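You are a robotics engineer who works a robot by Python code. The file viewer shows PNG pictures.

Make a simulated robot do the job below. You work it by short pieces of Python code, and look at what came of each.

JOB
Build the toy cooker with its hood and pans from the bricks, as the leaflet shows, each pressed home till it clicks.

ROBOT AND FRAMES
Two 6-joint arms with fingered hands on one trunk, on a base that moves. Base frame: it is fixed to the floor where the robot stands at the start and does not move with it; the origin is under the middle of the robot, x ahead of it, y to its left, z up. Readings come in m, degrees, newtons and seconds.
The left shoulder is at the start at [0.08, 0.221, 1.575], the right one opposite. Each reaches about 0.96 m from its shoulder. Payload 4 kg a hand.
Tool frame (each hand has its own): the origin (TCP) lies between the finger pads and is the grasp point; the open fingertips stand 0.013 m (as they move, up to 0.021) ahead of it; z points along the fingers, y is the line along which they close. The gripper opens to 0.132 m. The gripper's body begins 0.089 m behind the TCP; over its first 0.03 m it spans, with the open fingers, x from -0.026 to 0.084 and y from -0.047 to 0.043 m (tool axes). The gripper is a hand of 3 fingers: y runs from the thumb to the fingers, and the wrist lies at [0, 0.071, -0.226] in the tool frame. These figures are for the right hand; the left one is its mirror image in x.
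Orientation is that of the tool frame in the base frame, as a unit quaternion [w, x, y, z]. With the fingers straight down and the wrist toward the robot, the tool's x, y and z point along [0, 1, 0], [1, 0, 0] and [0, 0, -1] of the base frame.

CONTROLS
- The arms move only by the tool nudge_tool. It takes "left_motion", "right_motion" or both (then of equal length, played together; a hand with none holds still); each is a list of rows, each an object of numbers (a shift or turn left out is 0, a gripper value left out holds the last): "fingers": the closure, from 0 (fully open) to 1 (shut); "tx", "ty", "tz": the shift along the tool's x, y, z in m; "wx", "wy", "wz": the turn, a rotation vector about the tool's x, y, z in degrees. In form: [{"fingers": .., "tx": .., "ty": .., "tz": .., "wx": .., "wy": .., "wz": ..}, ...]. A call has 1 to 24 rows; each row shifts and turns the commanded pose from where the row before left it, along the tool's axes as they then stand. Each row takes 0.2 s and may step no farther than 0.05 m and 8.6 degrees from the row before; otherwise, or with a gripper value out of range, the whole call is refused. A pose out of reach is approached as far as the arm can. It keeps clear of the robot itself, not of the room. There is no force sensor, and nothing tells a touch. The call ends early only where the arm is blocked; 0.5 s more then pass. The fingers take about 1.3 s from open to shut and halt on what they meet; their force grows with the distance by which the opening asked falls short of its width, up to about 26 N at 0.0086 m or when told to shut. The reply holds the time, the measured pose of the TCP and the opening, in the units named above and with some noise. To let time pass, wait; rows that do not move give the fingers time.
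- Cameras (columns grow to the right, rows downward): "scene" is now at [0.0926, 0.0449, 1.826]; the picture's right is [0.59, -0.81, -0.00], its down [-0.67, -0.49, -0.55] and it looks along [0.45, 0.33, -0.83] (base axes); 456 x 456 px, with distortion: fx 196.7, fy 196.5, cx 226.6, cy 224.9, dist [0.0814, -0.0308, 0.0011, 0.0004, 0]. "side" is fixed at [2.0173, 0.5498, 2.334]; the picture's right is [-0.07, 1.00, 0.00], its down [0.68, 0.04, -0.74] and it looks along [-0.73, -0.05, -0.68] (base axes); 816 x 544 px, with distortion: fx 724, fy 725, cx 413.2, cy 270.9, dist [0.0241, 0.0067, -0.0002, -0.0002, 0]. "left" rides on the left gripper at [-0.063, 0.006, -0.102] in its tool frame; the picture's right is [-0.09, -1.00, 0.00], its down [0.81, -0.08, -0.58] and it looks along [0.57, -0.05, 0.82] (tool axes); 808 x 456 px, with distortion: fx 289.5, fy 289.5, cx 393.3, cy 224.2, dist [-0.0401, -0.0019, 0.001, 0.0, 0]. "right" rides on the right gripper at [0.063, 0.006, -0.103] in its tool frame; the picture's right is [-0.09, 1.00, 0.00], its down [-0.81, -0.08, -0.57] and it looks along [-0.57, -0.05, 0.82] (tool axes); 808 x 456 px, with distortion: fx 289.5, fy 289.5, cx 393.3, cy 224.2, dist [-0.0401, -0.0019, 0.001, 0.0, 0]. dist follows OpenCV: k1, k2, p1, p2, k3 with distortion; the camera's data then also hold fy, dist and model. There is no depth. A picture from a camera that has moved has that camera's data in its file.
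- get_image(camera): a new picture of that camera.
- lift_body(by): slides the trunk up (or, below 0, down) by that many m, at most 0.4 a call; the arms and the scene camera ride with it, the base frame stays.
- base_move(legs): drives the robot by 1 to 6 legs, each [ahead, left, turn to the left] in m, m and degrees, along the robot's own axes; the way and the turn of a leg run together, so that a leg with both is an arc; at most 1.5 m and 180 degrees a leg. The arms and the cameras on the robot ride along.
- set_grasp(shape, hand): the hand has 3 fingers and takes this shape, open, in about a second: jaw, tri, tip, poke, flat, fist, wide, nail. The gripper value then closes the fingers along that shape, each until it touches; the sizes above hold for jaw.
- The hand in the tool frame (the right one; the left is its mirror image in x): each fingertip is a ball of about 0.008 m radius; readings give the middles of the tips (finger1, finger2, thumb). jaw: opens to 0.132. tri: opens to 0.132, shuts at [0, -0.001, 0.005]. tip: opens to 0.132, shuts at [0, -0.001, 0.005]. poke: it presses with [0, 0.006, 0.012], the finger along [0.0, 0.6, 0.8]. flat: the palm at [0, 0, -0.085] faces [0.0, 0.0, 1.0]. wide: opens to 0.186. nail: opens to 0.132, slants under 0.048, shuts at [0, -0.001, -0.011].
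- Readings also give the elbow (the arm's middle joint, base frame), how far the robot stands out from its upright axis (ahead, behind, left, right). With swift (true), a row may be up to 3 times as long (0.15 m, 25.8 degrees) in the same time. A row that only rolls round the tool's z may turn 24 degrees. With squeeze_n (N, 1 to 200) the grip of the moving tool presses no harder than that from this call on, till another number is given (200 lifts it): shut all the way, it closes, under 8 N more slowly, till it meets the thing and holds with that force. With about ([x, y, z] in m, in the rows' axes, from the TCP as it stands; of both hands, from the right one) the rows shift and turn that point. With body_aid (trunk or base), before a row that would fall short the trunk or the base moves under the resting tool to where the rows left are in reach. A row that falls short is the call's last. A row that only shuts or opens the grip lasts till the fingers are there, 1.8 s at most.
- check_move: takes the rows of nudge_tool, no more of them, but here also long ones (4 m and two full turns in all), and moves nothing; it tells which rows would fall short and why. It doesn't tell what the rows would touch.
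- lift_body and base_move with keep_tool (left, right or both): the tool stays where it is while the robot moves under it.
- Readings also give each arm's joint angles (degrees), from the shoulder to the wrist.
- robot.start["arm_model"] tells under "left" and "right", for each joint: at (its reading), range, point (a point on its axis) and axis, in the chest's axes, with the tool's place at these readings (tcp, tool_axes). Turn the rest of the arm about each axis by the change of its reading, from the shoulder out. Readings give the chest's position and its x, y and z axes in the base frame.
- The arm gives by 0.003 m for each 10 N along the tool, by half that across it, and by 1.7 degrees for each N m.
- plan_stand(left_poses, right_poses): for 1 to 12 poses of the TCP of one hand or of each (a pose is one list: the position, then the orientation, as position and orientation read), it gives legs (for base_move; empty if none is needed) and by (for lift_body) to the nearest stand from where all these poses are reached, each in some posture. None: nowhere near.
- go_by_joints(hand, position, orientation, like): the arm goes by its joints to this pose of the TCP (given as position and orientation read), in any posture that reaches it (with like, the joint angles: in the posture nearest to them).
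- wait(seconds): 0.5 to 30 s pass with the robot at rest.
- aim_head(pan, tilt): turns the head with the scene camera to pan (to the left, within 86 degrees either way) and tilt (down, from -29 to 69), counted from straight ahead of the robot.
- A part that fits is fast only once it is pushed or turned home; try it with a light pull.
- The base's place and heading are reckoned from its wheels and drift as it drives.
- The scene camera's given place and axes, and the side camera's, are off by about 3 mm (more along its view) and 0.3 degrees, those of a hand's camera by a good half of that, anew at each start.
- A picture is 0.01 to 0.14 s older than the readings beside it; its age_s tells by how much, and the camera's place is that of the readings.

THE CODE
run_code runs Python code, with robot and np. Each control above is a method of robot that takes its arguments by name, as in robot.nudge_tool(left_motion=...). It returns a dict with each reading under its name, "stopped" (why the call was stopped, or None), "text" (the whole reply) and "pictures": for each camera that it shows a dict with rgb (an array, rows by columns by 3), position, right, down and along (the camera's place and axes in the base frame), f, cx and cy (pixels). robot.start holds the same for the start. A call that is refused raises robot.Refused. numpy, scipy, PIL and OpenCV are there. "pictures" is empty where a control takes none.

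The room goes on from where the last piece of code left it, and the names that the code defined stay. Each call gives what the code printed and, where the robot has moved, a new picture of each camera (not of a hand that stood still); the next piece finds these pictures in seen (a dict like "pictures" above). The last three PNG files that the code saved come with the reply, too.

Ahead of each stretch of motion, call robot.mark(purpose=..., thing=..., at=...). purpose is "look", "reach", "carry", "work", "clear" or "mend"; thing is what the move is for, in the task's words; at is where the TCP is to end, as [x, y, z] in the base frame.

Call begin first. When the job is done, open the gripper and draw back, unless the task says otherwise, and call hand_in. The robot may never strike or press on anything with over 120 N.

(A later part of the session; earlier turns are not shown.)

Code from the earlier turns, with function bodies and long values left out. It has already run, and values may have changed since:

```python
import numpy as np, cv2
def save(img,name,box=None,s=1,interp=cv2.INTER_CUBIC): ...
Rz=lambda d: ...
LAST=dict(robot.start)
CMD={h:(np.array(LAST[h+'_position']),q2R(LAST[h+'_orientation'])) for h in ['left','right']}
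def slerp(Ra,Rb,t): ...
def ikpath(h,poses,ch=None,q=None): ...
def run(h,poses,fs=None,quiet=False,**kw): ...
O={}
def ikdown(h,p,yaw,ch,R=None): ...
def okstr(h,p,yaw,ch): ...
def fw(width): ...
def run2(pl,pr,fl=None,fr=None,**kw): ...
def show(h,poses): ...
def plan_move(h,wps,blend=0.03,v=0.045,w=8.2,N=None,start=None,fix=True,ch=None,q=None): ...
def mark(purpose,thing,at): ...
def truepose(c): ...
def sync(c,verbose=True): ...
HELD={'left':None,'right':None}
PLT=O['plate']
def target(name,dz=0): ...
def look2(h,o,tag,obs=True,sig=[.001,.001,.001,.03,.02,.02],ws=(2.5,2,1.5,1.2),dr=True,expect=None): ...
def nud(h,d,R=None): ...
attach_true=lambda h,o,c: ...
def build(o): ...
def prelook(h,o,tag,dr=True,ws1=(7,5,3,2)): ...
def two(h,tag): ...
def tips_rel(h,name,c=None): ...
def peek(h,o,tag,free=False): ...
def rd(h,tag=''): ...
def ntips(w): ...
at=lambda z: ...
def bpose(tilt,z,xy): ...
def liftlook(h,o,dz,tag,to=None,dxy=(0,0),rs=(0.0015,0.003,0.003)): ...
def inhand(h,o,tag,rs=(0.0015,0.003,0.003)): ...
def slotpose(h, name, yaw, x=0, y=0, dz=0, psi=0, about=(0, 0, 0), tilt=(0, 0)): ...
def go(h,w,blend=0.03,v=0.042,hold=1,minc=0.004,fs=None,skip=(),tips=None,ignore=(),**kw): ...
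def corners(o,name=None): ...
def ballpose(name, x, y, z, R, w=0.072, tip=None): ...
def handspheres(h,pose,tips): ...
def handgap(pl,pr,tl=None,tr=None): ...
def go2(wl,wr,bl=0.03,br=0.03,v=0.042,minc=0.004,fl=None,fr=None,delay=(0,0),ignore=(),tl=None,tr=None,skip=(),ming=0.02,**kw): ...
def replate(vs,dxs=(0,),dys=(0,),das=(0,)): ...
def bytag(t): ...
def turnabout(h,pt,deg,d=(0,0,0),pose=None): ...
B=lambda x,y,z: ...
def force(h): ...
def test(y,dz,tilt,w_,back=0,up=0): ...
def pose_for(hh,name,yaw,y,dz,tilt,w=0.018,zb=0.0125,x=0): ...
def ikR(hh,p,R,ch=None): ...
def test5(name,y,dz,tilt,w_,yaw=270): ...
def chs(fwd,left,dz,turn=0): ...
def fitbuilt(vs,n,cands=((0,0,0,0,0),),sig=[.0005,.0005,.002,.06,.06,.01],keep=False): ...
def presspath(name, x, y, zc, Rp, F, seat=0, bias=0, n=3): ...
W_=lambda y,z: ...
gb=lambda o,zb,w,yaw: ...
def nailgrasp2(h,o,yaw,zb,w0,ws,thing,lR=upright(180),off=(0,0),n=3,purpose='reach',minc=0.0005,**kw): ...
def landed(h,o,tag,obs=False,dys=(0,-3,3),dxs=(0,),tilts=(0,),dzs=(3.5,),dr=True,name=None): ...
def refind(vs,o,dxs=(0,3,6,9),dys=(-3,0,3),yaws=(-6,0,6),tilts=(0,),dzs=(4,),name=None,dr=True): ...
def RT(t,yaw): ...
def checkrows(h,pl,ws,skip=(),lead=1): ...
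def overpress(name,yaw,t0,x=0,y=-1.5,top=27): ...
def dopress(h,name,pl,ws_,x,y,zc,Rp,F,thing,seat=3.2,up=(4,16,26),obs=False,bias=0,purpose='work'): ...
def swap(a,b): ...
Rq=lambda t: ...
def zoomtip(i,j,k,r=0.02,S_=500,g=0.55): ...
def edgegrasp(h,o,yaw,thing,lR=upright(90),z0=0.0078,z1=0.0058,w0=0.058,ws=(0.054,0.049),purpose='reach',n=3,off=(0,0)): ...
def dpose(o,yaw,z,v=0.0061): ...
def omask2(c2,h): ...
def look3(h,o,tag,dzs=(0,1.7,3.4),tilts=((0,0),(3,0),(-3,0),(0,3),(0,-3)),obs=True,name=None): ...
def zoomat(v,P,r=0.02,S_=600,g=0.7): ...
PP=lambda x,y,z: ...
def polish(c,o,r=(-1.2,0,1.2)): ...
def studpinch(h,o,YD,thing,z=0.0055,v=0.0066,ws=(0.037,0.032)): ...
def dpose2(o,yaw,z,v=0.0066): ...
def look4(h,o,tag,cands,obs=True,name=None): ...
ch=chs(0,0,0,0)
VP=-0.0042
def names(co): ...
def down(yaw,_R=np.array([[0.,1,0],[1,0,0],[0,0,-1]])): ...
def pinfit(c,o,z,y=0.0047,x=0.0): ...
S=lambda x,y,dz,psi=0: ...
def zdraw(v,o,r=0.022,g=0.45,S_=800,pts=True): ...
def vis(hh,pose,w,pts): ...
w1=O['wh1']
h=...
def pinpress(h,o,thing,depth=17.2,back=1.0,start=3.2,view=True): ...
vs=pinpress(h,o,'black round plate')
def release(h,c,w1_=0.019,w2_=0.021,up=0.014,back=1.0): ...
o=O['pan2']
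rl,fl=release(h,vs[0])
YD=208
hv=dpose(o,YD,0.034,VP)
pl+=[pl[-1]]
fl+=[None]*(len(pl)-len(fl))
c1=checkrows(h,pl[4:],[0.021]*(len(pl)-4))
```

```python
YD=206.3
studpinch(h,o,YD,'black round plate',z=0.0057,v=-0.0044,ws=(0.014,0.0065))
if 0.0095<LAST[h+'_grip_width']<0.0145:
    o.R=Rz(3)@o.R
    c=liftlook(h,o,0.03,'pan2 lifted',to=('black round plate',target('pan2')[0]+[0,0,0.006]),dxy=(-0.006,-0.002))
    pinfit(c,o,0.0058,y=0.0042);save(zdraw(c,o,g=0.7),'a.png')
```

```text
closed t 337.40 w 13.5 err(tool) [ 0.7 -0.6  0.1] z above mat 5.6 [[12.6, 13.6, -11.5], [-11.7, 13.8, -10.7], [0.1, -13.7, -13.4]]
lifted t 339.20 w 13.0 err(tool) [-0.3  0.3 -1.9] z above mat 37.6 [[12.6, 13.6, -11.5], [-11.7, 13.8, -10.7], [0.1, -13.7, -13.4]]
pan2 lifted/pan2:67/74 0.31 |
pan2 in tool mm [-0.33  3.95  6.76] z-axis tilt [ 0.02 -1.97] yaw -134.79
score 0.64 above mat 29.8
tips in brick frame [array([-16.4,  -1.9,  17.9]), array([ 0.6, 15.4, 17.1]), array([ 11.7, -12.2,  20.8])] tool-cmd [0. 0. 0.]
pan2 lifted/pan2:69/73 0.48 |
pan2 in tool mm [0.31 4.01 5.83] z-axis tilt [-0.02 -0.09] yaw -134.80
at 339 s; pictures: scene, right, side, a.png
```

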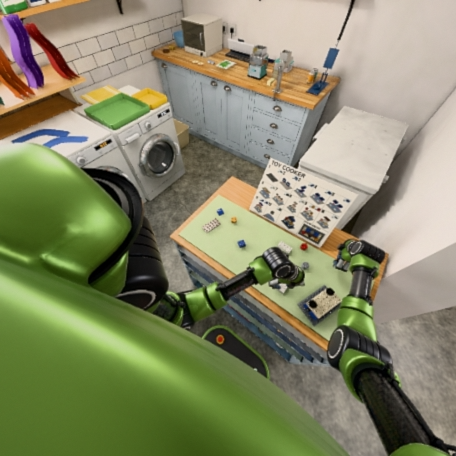

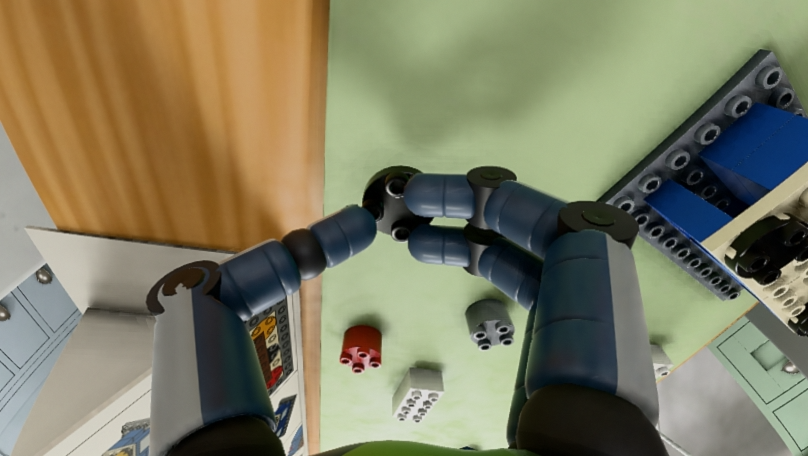

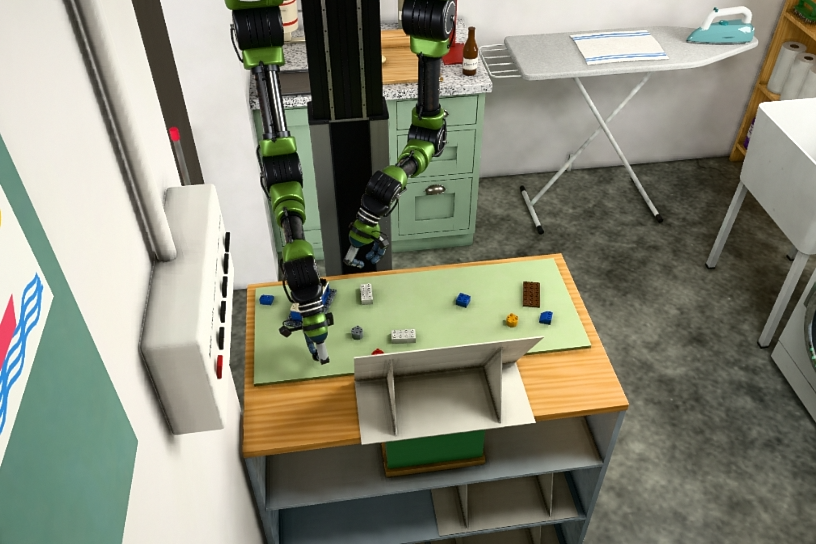

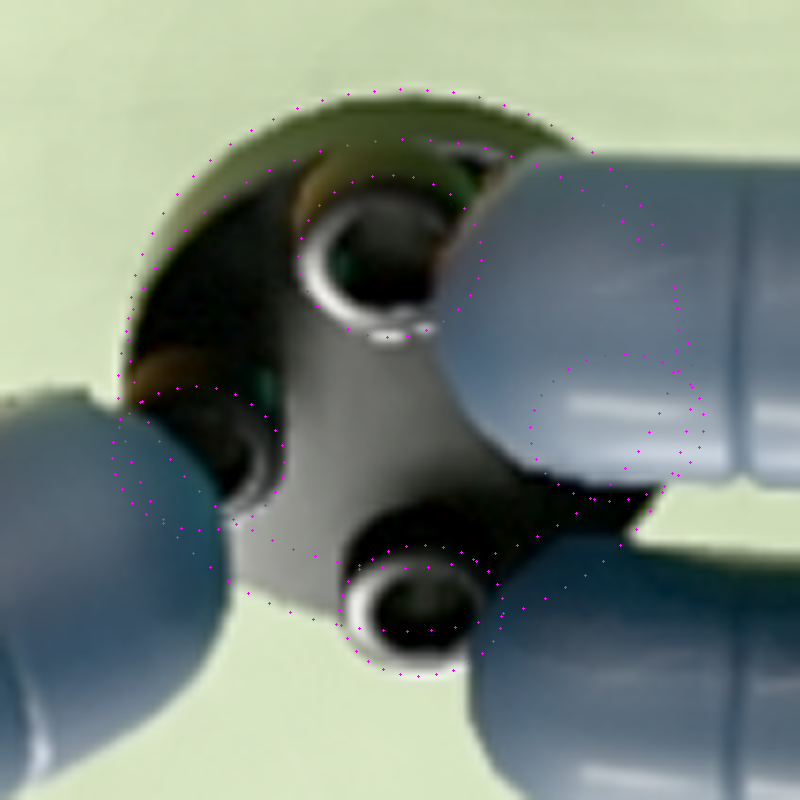

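```python
YL=PLT.yaw+225
hv=S(0,0,8.5);pa,Ra=CMD[h]
w=[(pa+[-0.035,-0.004,0.055],slerp(Ra,hv[1],0.45)),(hv[0]+[0.012,0.006,0.026],hv[1]),hv]
pl=plan_move(h,w);print(handgap([CMD['left']]*len(pl),pl))
ok=go(h,w,minc=0.003,v=0.035,blend=0.02)
if ok: vs=look2(h,o,'pan2 hover slot',sig=[.001,.001,.001,.015,.015,.02])
```

```text
(np.float64(0.04531208864794499), 6)
right 9 rows; max err 0.0000 q4 min 66 q6 min -65.5 q7 [168. 163.] bad rows [] z min 0.945
clear mm: cream1 4.3 held@7.0 | cream2 4.3 held@7.0 | L2 10.7 held@7.0 | win2 10.7 held@7.0
right t=341.3 pos [0.6387 0.1949 0.9591] err mm [ 2.2 -0.2  2.3] rot err [-0.22  0.02  0.16] grip 0.013 q [-7.6, -5.6, 0.0, 106.3, 10.9, -62.1, 162.8] chest z 1.5351 stopped None
pan2 hover slot/pan2:58/74 0.45 | pan2 hover slot/plate:326/334 0.31 | pan2 hover slot obs/pan2:55/76 0.72 | pan2 hover slot obs/plate:381/412 0.38 |
ERR (array([3.51, 0.17, 8.61]), array([-0.48,  0.02,  0.14])) sd [0.24 0.24 0.23] | plate [0.629  0.1763 0.8913] -10.39 | tool-cmd (plate axes) [ 1.86 -0.47 -0.07] in tool [0.52 3.93 5.66]
at 341 s; pictures: scene, right, side, a.png
```

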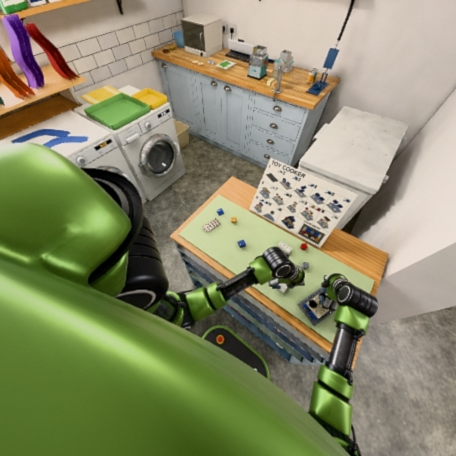

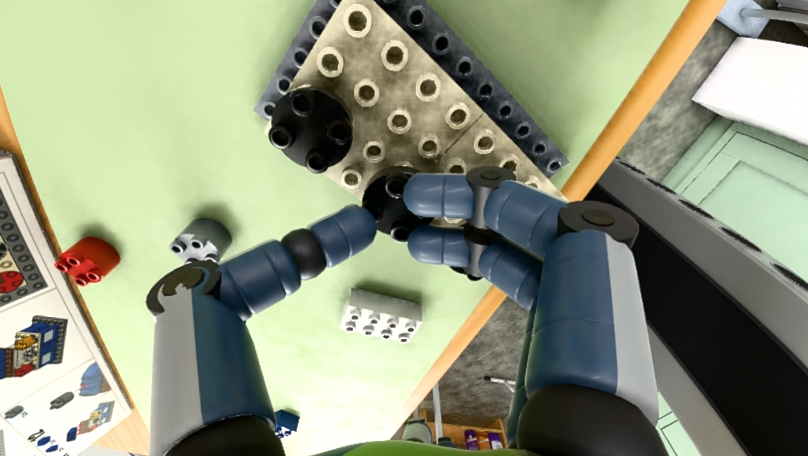

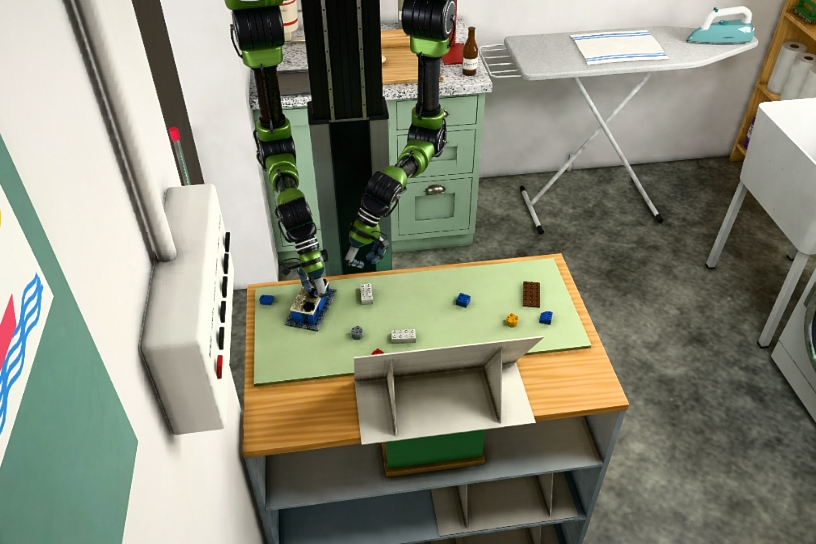

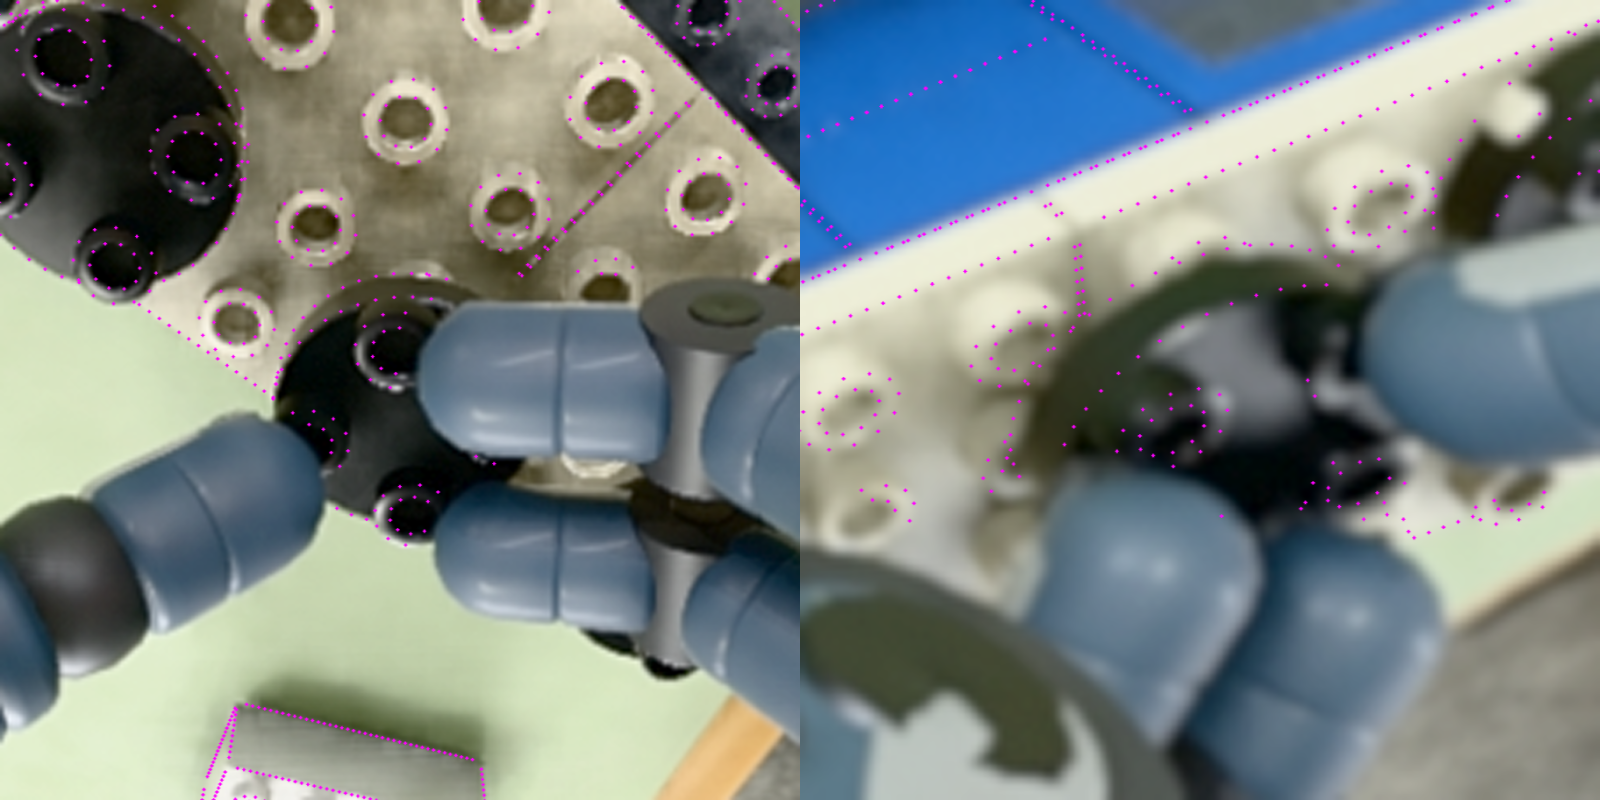

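```python
attach_true(h,o,vs[0]);sync(vs[0])
pl=[S(0.6,0,7.3),S(0.2,0,5.8),S(0.2,0,4.8),S(0.2,0,3.6)];run(h,pl,quiet=True);rd(h)
vs=look2(h,o,'pan2 set',sig=[.001,.001,.001,.015,.015,.02])
```

```text
true-cmd mm [ 1.74 -0.79 -0.07] deg [-0.26 -0.01  0.09] | true-meas [-0.46 -0.6  -2.36]
 t 342.40 w 12.9 err(tool) [-0.9 -0.  -1.1] z above mat 61.6 [[12.6, 13.6, -11.5], [-11.7, 13.8, -10.7], [0.1, -13.7, -13.4]]
pan2 set/pan2:57/70 0.37 | pan2 set/plate:300/305 0.32 | pan2 set obs/pan2:60/70 0.54 | pan2 set obs/plate:374/409 0.37 |
ERR (array([0.11, 0.15, 3.78]), array([ 0.09,  0.38, -0.12])) sd [0.23 0.23 0.22] | plate [0.628  0.1758 0.8913] -10.12 | tool-cmd (plate axes) [-1.01 -0.31  0.15] in tool [0.7  4.04 5.62]
at 342 s; pictures: scene, right, side, a.png
```

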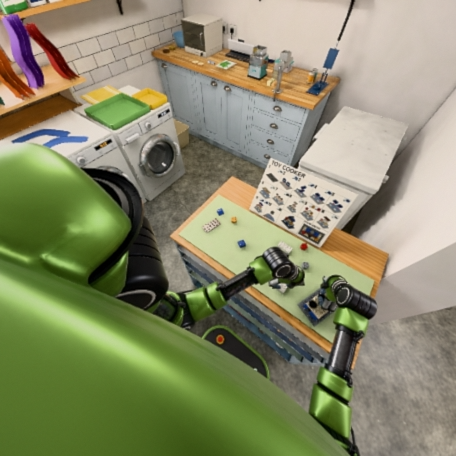

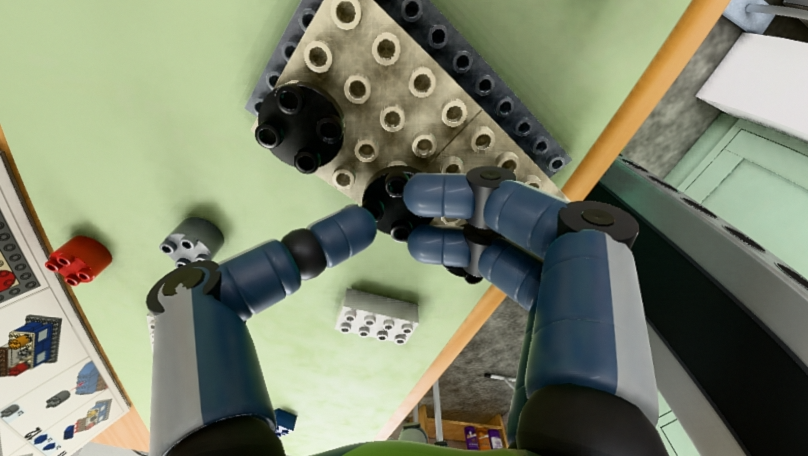

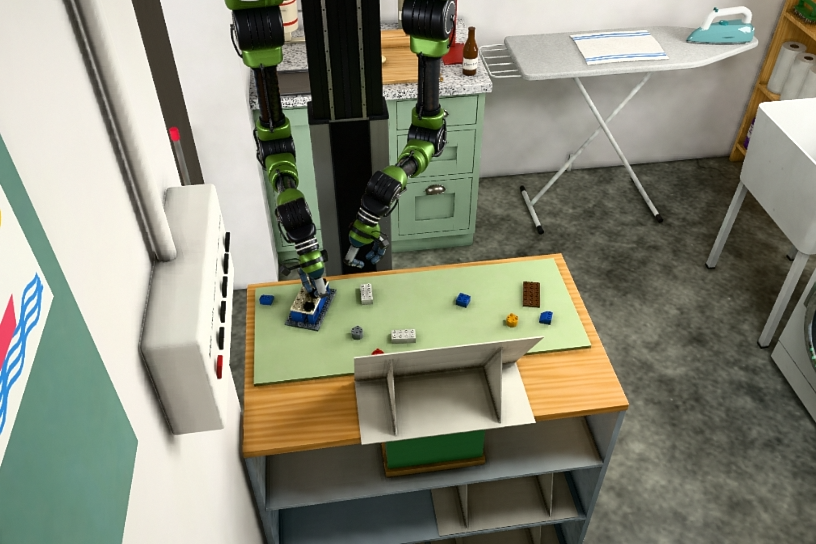

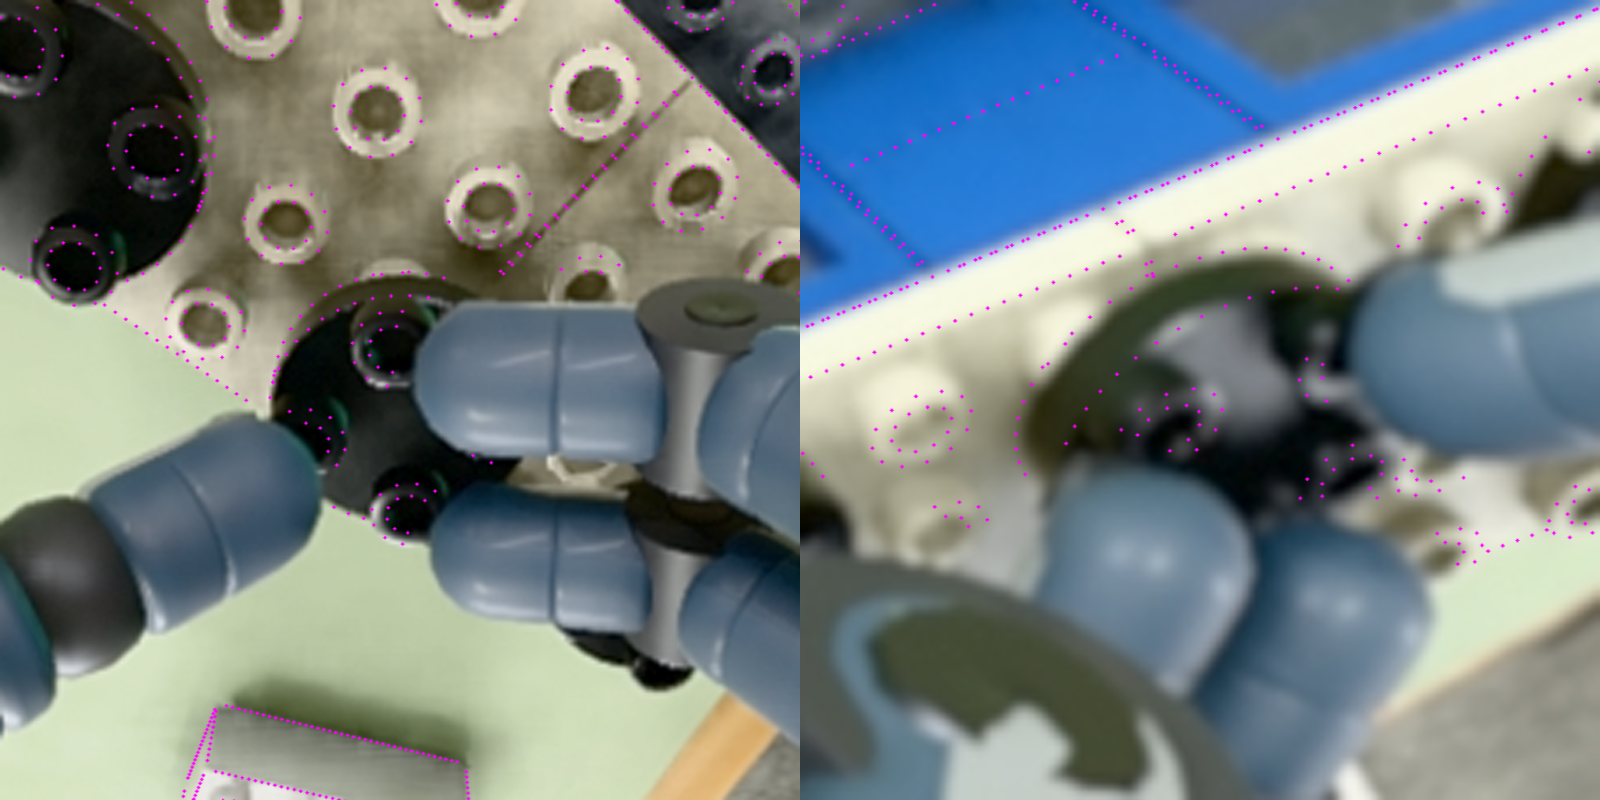

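```python
attach_true(h,o,vs[0]);sync(vs[0])
vs=pinpress(h,o,'black round plate',depth=17.4,start=3.7)
```

```text
true-cmd mm [-1.05 -0.12  0.15] deg [0.26 0.19 0.13] | true-meas [-0.59 -0.85 -1.  ]
 t 343.70 w 16.1 err(tool) [ -0.2  -1.  -15.6] z above mat 55.1 [[11.7, 15.3, -11.7], [-12.5, 15.0, -12.0], [0.9, -12.6, -14.6]]
F 52
search plate 0.62 [0.6284 0.1758 0.8913] -10.1
plate [0.6282 0.1759 0.8913] -10.06 score 0.62
tips rel slot [array([  0.9, -14.6,  14.4]), array([-15.9,   2.7,  14.8]), array([13. , 12.7, 17.9])]
true-cmd [ 0.6  0.6 14.7]
  cand (0, 0, 0, 0, 0) (array([ 0.04, -0.  ,  0.12]), array([-0.51,  0.5 , -0.  ])) score 0.47
  cand (0, 1.6, 0, 0, 0) (array([ 0.03, -0.  ,  0.34]), array([-0.41,  0.59, -0.  ])) score 0.54
  cand (0, 3.2, 0, 0, 0) (array([0.03, 0.02, 3.01]), array([-0.58, -0.14, -0.  ])) score 0.16
best pan2 (array([ 0.03, -0.  ,  0.34]), array([-0.41,  0.59, -0.  ]))
at 344 s; pictures: scene, right, side, a.png
```

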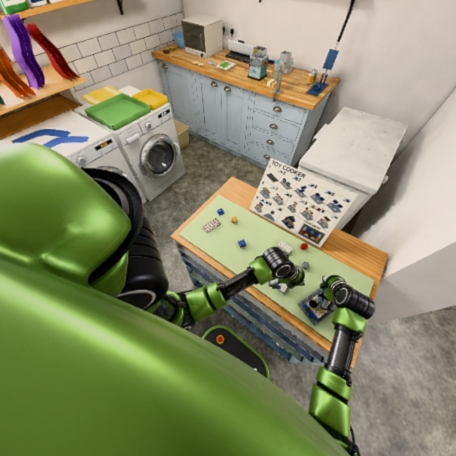

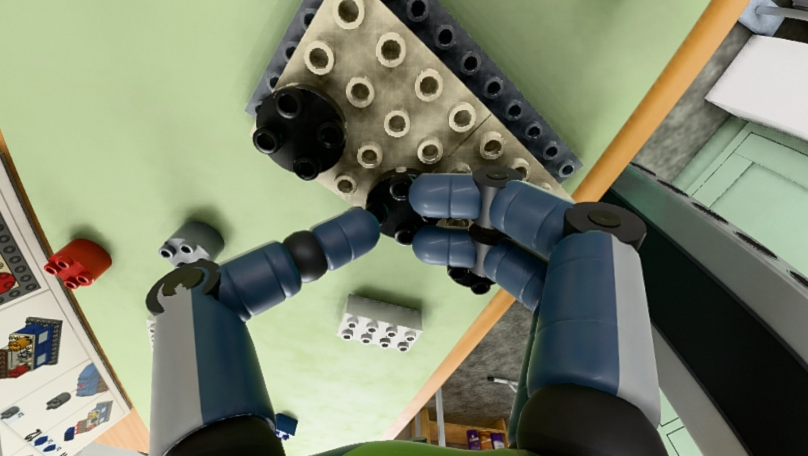

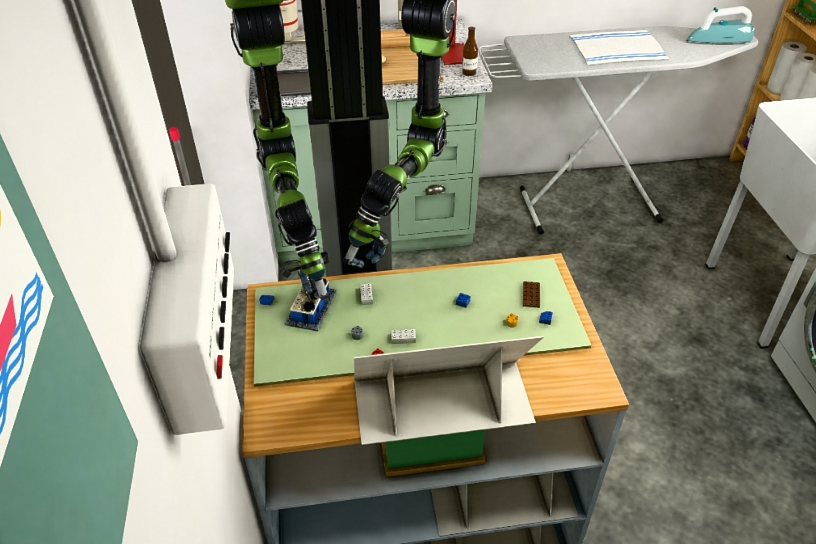

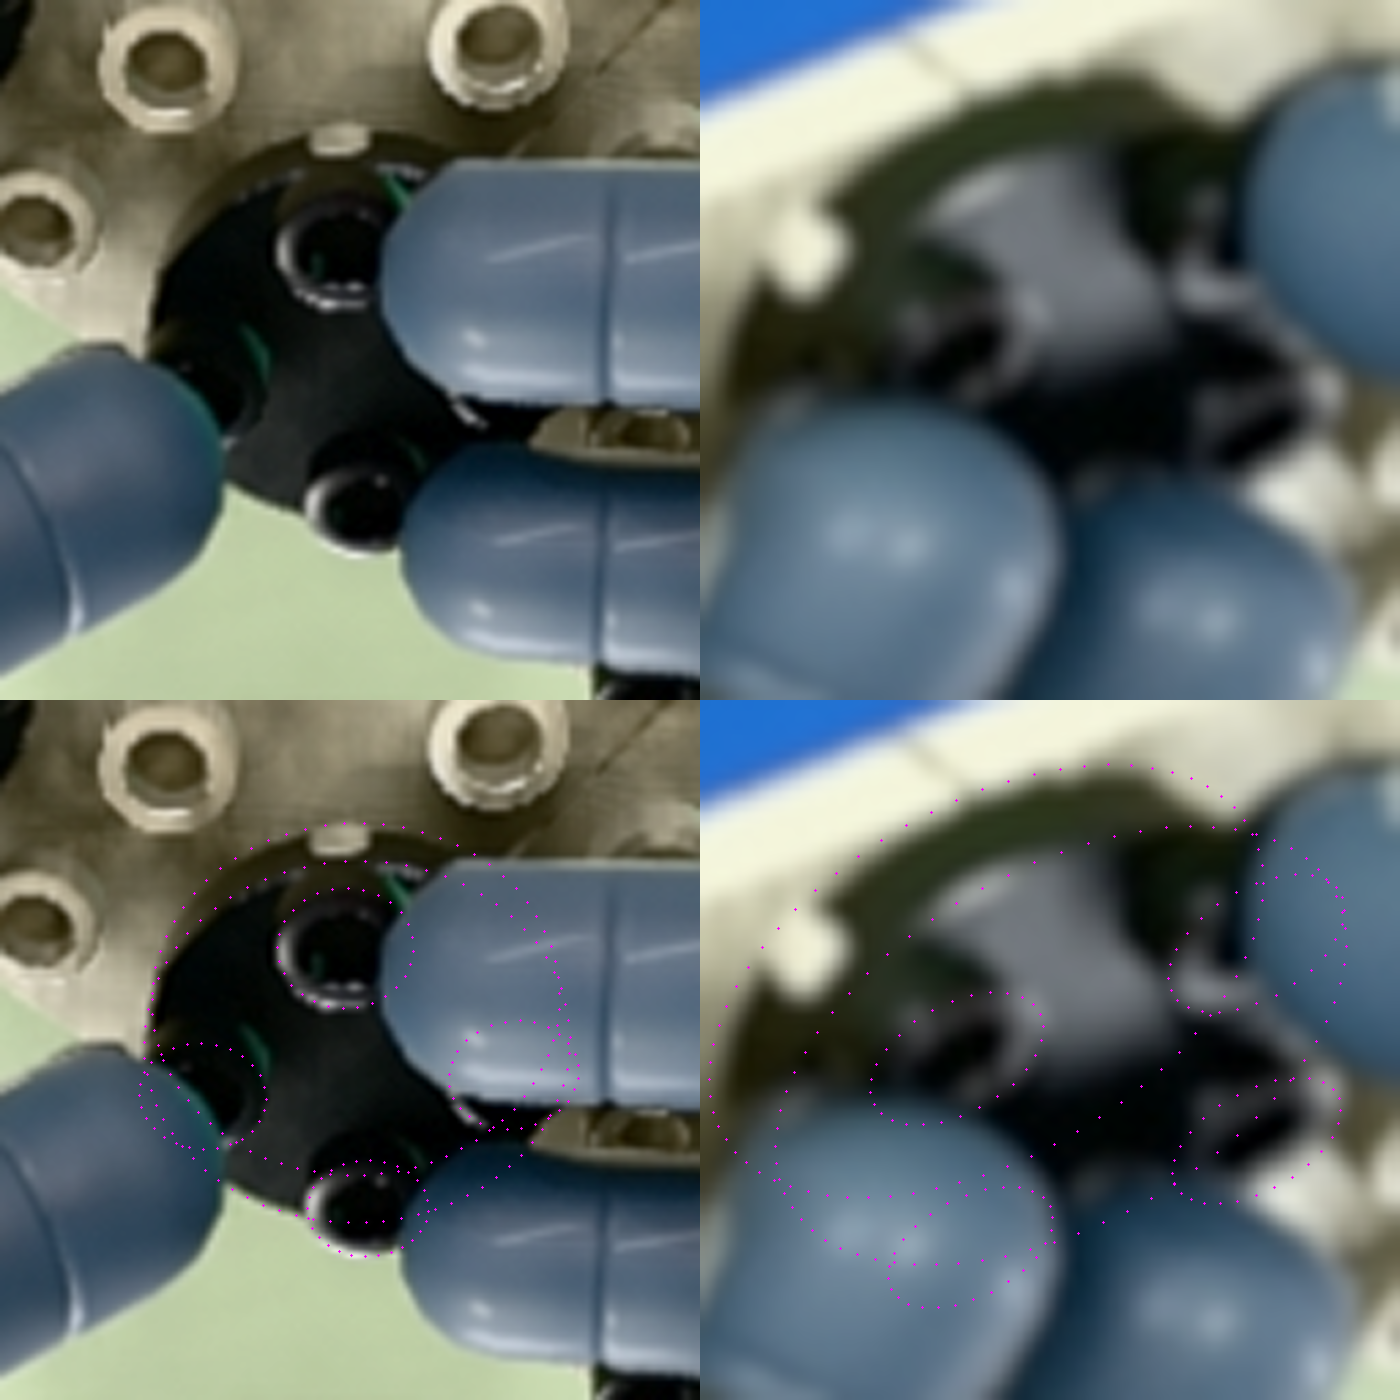

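```python
build(O['pan2'])
PPt=lambda x,y,z:PLT.p+PLT.R@np.array([x,y,z])/1000
pts=[PPt(32,-32,51),PPt(32,0,58),PPt(32,-32,72),PPt(32,0,72),PPt(32,-16,95),PPt(-32,-32,72)]
w2=O['wh2']
lps=[(target('wh1')[0]+[0,0,0.02],down(PLT.yaw+135)),(target('wh2')[0]+[0,0,0.002],down(PLT.yaw+90)),(w2.p+[0,0,0.003],down(174)),(w2.p+[-0.04,-0.1,0.1],down(130))]
res=[]
for x in(0.77,0.80,0.83):
  for y in(0.10,0.14,0.18,0.22):
   for z in(0.96,0.99,1.02):
    for yw in(225,240,255,270):
        ps=(np.array([x,y,z]),down(yw));d,u=vis('right',ps,0.044,pts)
        if d.min()>8 and ikdown('right',ps[0],yw,ch)[1]<5e-4:
            g=handgap(lps,[ps]*4,ntips(0.03),ntips(0.044))[0]
            if g>0.03: res.append((np.linalg.norm(ps[0]-CMD['right'][0])+np.linalg.norm(ps[0]-O['red'].p-[0,0,0.04])+(yw-214)*0.003,x,y,z,yw,d.round(),round(g,3)))
for r_ in sorted(res,key=lambda a:a[0])[:10]: print(r_)
print([okstr('left',w1.p+[0,0,0.02],y,ch) for y in(100,145)],[okstr('left',w2.p+[0,0,0.003],y,ch) for y in(51,141,170,174,178,186)])
print([okstr('right',O['red'].p+[0,0,0.002],y,ch) for y in(220,225,233,240,250,278)],O['red'].yaw)
print([okstr('left',O['red'].p+[0,0,0.002],y,ch) for y in(98,120,143,160)])
```

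```text
(np.float64(0.5155409938842027), 0.8, 0.22, 0.99, 270, array([27., 56., 11., 50.,  9., 16.], dtype=float32), np.float64(0.043))
(np.float64(0.5383459617350745), 0.8, 0.18, 0.96, 270, array([51., 73., 34., 54., 19., 17.], dtype=float32), np.float64(0.038))
(np.float64(0.5402127153761275), 0.8, 0.22, 1.02, 270, array([15., 31., 25., 41., 36., 36.], dtype=float32), np.float64(0.047))
(np.float64(0.5411458518562207), 0.8, 0.14, 0.96, 255, array([56., 71., 38., 53., 20., 20.], dtype=float32), np.float64(0.037))
(np.float64(0.5515274794136368), 0.77, 0.18, 1.02, 270, array([12., 40., 27., 45., 54., 78.], dtype=float32), np.float64(0.032))
(np.float64(0.5516996897545805), 0.77, 0.14, 1.02, 255, array([15., 53., 29., 57., 61., 72.], dtype=float32), np.float64(0.03))
(np.float64(0.5521634813549322), 0.8, 0.1, 0.96, 240, array([53., 62., 37., 44., 14.,  9.], dtype=float32), np.float64(0.049))
(np.float64(0.5524383266246502), 0.8, 0.18, 0.99, 270, array([58., 78., 58., 92., 61., 52.], dtype=float32), np.float64(0.044))
(np.float64(0.5538722722390212), 0.8, 0.14, 0.99, 255, array([55., 83., 62., 89., 64., 42.], dtype=float32), np.float64(0.042))
(np.float64(0.5587182054944029), 0.83, 0.18, 1.02, 255, array([22., 45., 29., 55., 29., 15.], dtype=float32), np.float64(0.078))
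[' 100[ 87, -78, 107] ', ' 145[ 94, -54, 156] '] ['  51[ 27, -97,  44]X', ' 141[ 60, -54, 126] ', ' 170[ 64, -44, 168] ', ' 174[ 64, -43, 172]X', ' 178[ 64, -43,-172]X', ' 186[ 64, -44,-165] ']
[' 220[ 31, -31, 164] ', ' 225[ 30, -32, 154] ', ' 233[ 27, -34, 139] ', ' 240[ 23, -36, 126] ', ' 250[ 12, -37, 107]X', ' 278[ 22, -60,  89]X'] 52.772014809968766
['  98[ 22, -66,  83]X', ' 120[ 22, -51, 100]X', ' 143[ 24, -37, 124] ', ' 160[ 32, -32, 155] ']
at 344 s; pictures: none, as the robot has not moved
```

```python
rl,fr=release('right',vs[0])
OBSR=(np.array([0.80,0.16,0.987]),down(260))
pr=rl+plan_move('right',[(rl[-1][0]+[0.03,-0.004,0.018],slerp(rl[-1][1],OBSR[1],0.15)),OBSR],start=rl[-1],v=0.038)
o=O['wh1'];YD=o.yaw+135;hv=dpose(o,YD,0.0185+0.028,VP)
pl=[CMD['left']]*5+plan_move('left',[hv],v=0.014,w=4)
n=max(len(pl),len(pr))+1;pl+=[pl[-1]]*(n-len(pl));pr+=[pr[-1]]*(n-len(pr));fr+=[None]*2+list(np.linspace(fw(0.028),fw(0.044),n-8))+[None];fl=[None]*5+[fw(0.018)]+[None]*(n-6)
print(len(fr),n);show('left',pl);show('right',pr);c1=checkrows('left',pl,[0.021]*n);c2=checkrows('right',pr[4:],[0.021]*3+[0.044]*(n-7));print(handgap(pl,pr))
if c1>0.005 and c2>0.003:
    mark('reach','white brick',hv[0]);run2(pl,pr,fl,fr);h='left';c=prelook(h,o,'wh1 hover')
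```

```text
13 13
left 13 rows; max err 0.0000 q4 min 97 q6 min -69.2 q7 [150. 158.] bad rows [] z min 0.938
right 13 rows; max err 0.0000 q4 min 70 q6 min -84.6 q7 [162. 106.] bad rows [] z min 0.938
rows clear: wh1 25.4 T0.0.00@10 w21 | mat 48.8 T0.0.00@10 w21 | pan2 69.2 T1.1.00@10 w21 | pan3 70.4 T1.1.00@9 w21 ik 0.0
rows clear: pan2 8.8 T0.0.00@0 w21 | pan3 13.7 f0.0.00@0 w21 | pan1 14.7 T0.0.00@0 w21 | cream1 15.2 T0.0.00@0 w21 ik 1e-05
(np.float64(0.039425060208642115), 0)
left t=347.1 pos [0.5789 0.3231 0.94  ] err mm [0.7 1.1 2.2] rot err [ 0.41 -0.05 -0.23] grip 0.0174 q [-28.9, -1.6, 0.0, 99.2, 13.5, -59.7, 158.3] chest z 1.5344 stopped None
right t=347.1 pos [0.7989 0.1591 0.9886] err mm [-1.1 -0.9  1.6] rot err [-0.1   0.12 -0.21] grip 0.043 q [6.4, 24.3, 0.0, 73.3, 38.3, -85.9, 106.9] chest z 1.5344 stopped None
wh1 hover/wh1:221/252 0.20 |
wh1 [0.5752 0.3248 0.8913] yaw 9.68 moved mm [ 0.4  0.4 -0. ] deg 0.1 dl [-0.7 -0.2  0.6  0.2 -1.1 -0.5]
true-cmd mm [-0.16  0.45  1.73] deg [ 0.19 -0.1  -0.25] | true-meas [-0.86 -0.65 -0.51]
at 347 s; pictures: scene, right, left, side, a.png
```

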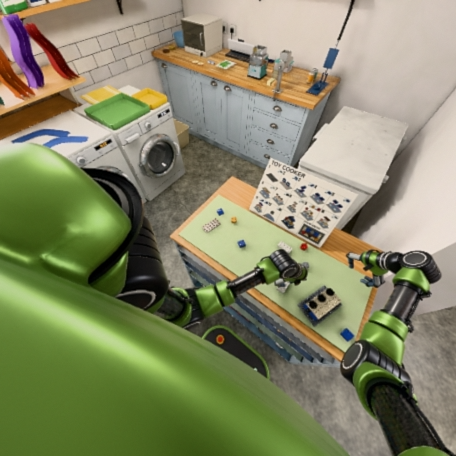

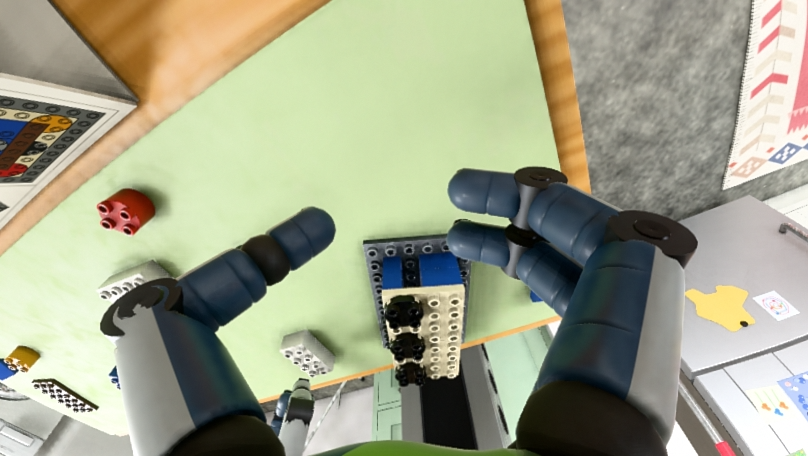

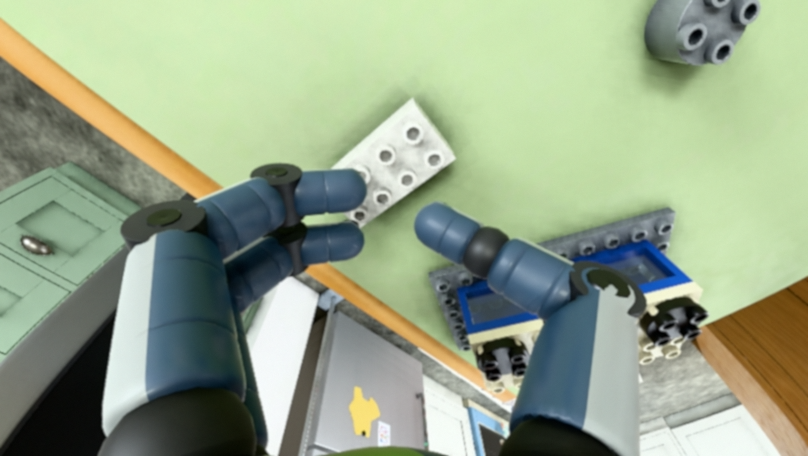

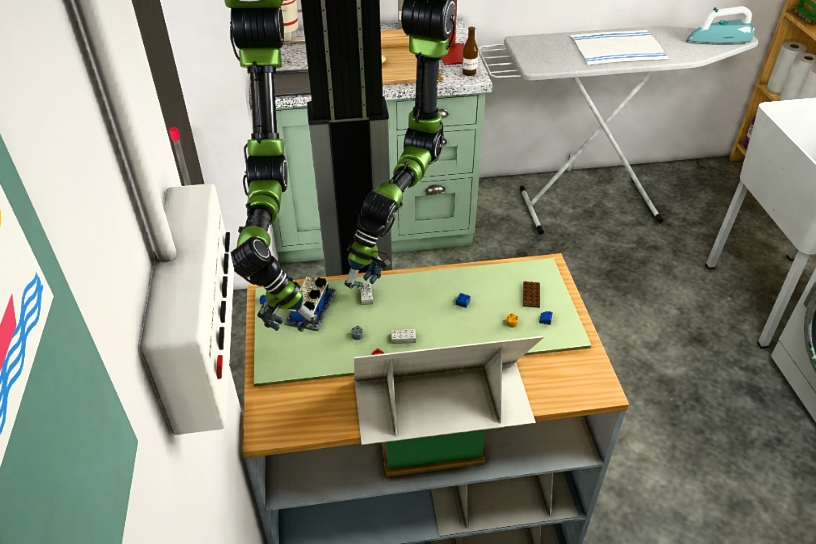

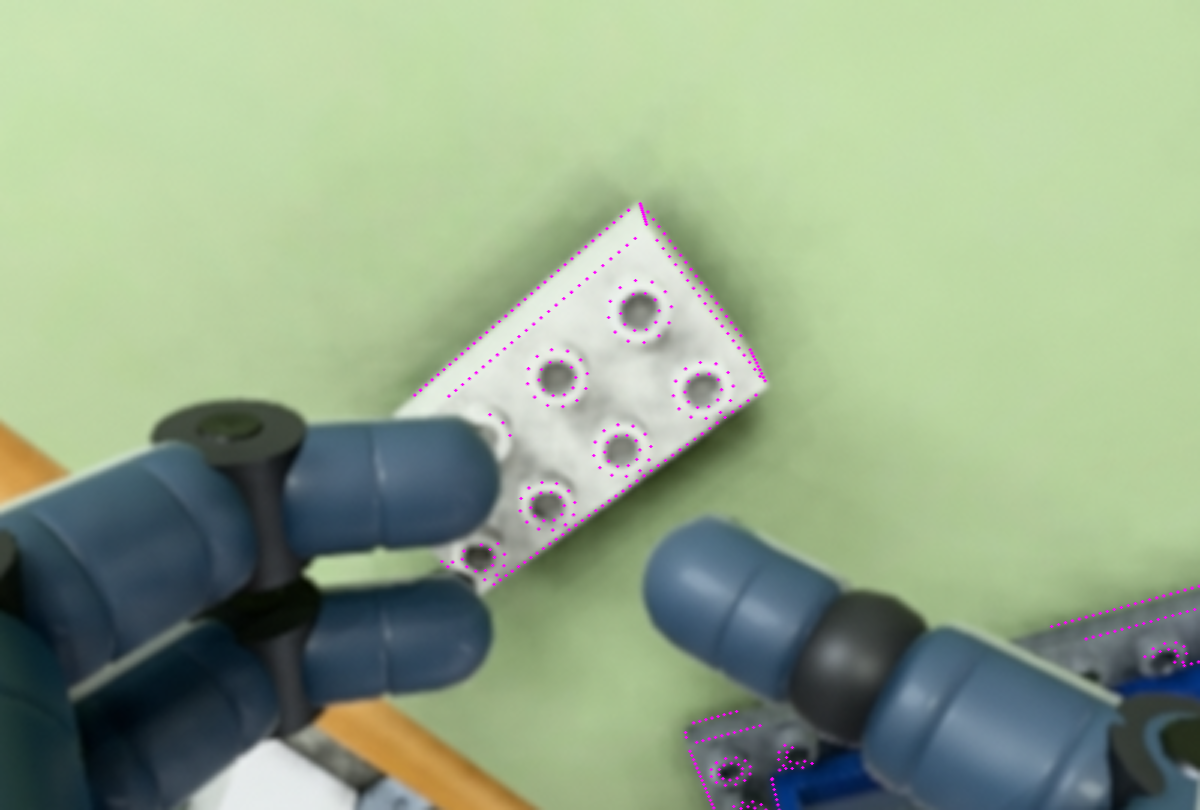

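```python
YD=o.yaw+135
studpinch(h,o,YD,'white brick',z=0.0128+0.0058,v=-0.0044,ws=(0.013,0.0065))
if 0.0095<LAST[h+'_grip_width']<0.0145:
    c=liftlook(h,o,0.03,'wh1 lifted',to=('white brick',target('wh1')[0]+[0,0,0.0186]),dxy=(0.002,-0.004))
```

```text
closed t 349.10 w 14.9 err(tool) [-0.3 -0.4  0.1] z above mat 18.5 [[-11.6, 13.9, -11.7], [11.9, 13.7, -12.2], [0.1, -14.7, -13.6]]
at 349 s; pictures: scene, left, side
```

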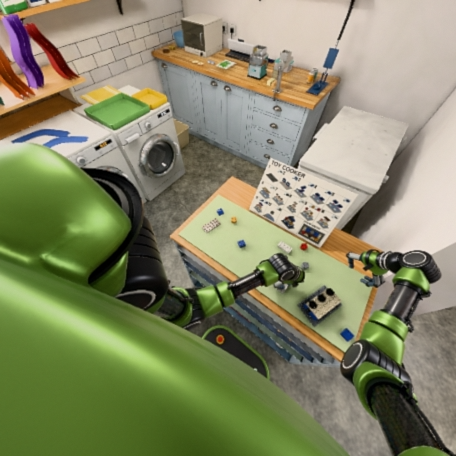

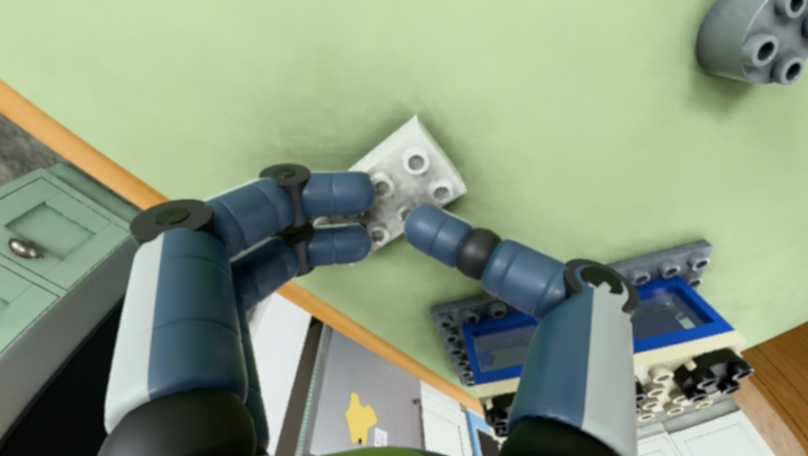

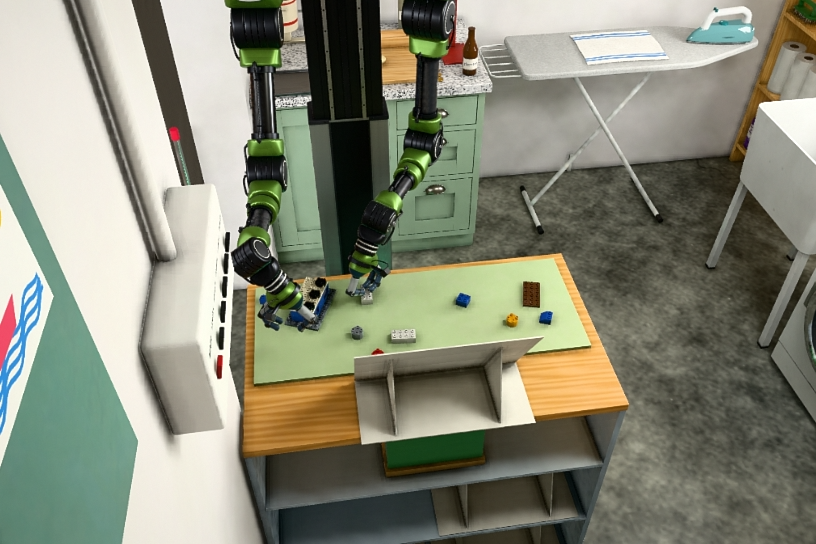

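```python
c=peek(h,o,'wh1 pinched');rd(h)
```

```text
wh1 pinched/wh1:160/174 0.21 |
obj [0.5759 0.3245 0.8913] 9.4 above mat mm -0.0 up [0. 0. 1.]
tips in brick frame [array([ 1.9, 15.1, 30. ]), array([-14.4,  -1.8,  30.5]), array([ 14.1, -13.4,  31.8])] tool-cmd [ 1.2 -0.  -0.4]
 t 349.10 w 14.9 err(tool) [-0.3 -0.4  0.1] z above mat 18.5 [[-11.6, 13.9, -11.7], [11.9, 13.7, -12.2], [0.1, -14.7, -13.6]]
at 349 s; pictures: a.png
```

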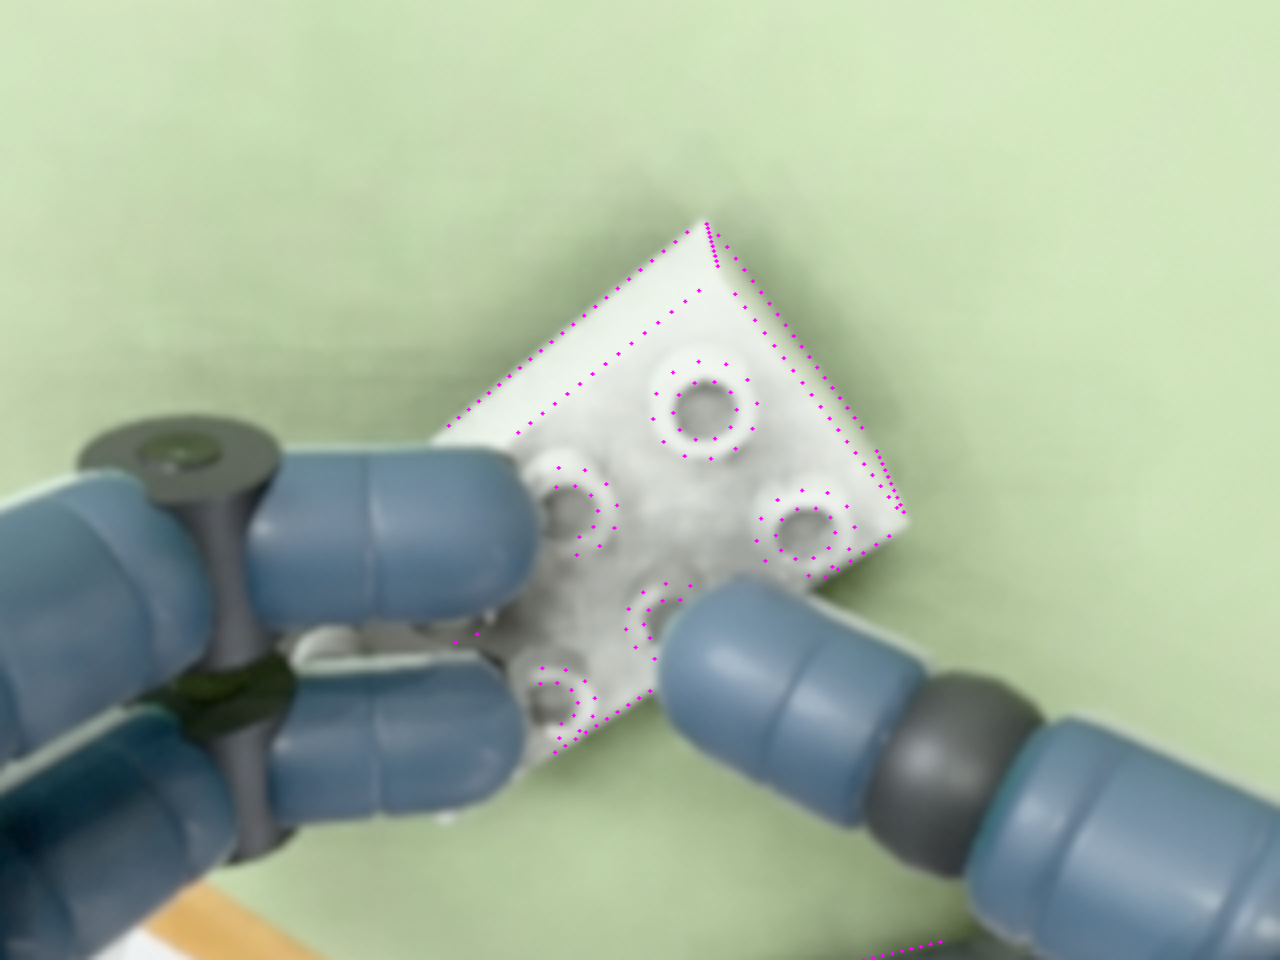

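```python
mark('carry','white brick',target('wh1')[0]+[0,0,0.0186])
run(h,[nud(h,[0,0,1.0]),nud(h,[0,0,1.3])],quiet=True);rd(h)
if LAST[h+'_grip_width']<0.0140 and LAST[h+'_grip_width']>0.0095:
    o.p=o.p+[0,0,0.0005];c=liftlook(h,o,0.03,'wh1 lifted',dxy=(0.002,-0.004))
else: c=peek(h,o,'wh1 eased',free=True)
```

```text
t 349.90 w 14.0 err(tool) [-1.8 -0.9  0.4] z above mat 19.5 [[-11.6, 13.9, -11.7], [12.2, 13.7, -11.1], [0.1, -14.7, -13.6]]
wh1 eased/wh1:141/180 0.57 |
obj [0.5751 0.325  0.8931] 7.8 above mat mm 1.8 up [0.048 0.    0.999]
tips in brick frame [array([-0. , 15.4, 30.2]), array([-16.1,  -2.1,  28.9]), array([ 12.8, -12.6,  32.7])] tool-cmd [0.3 0.6 0.4]
at 350 s; pictures: scene, side, a.png
```

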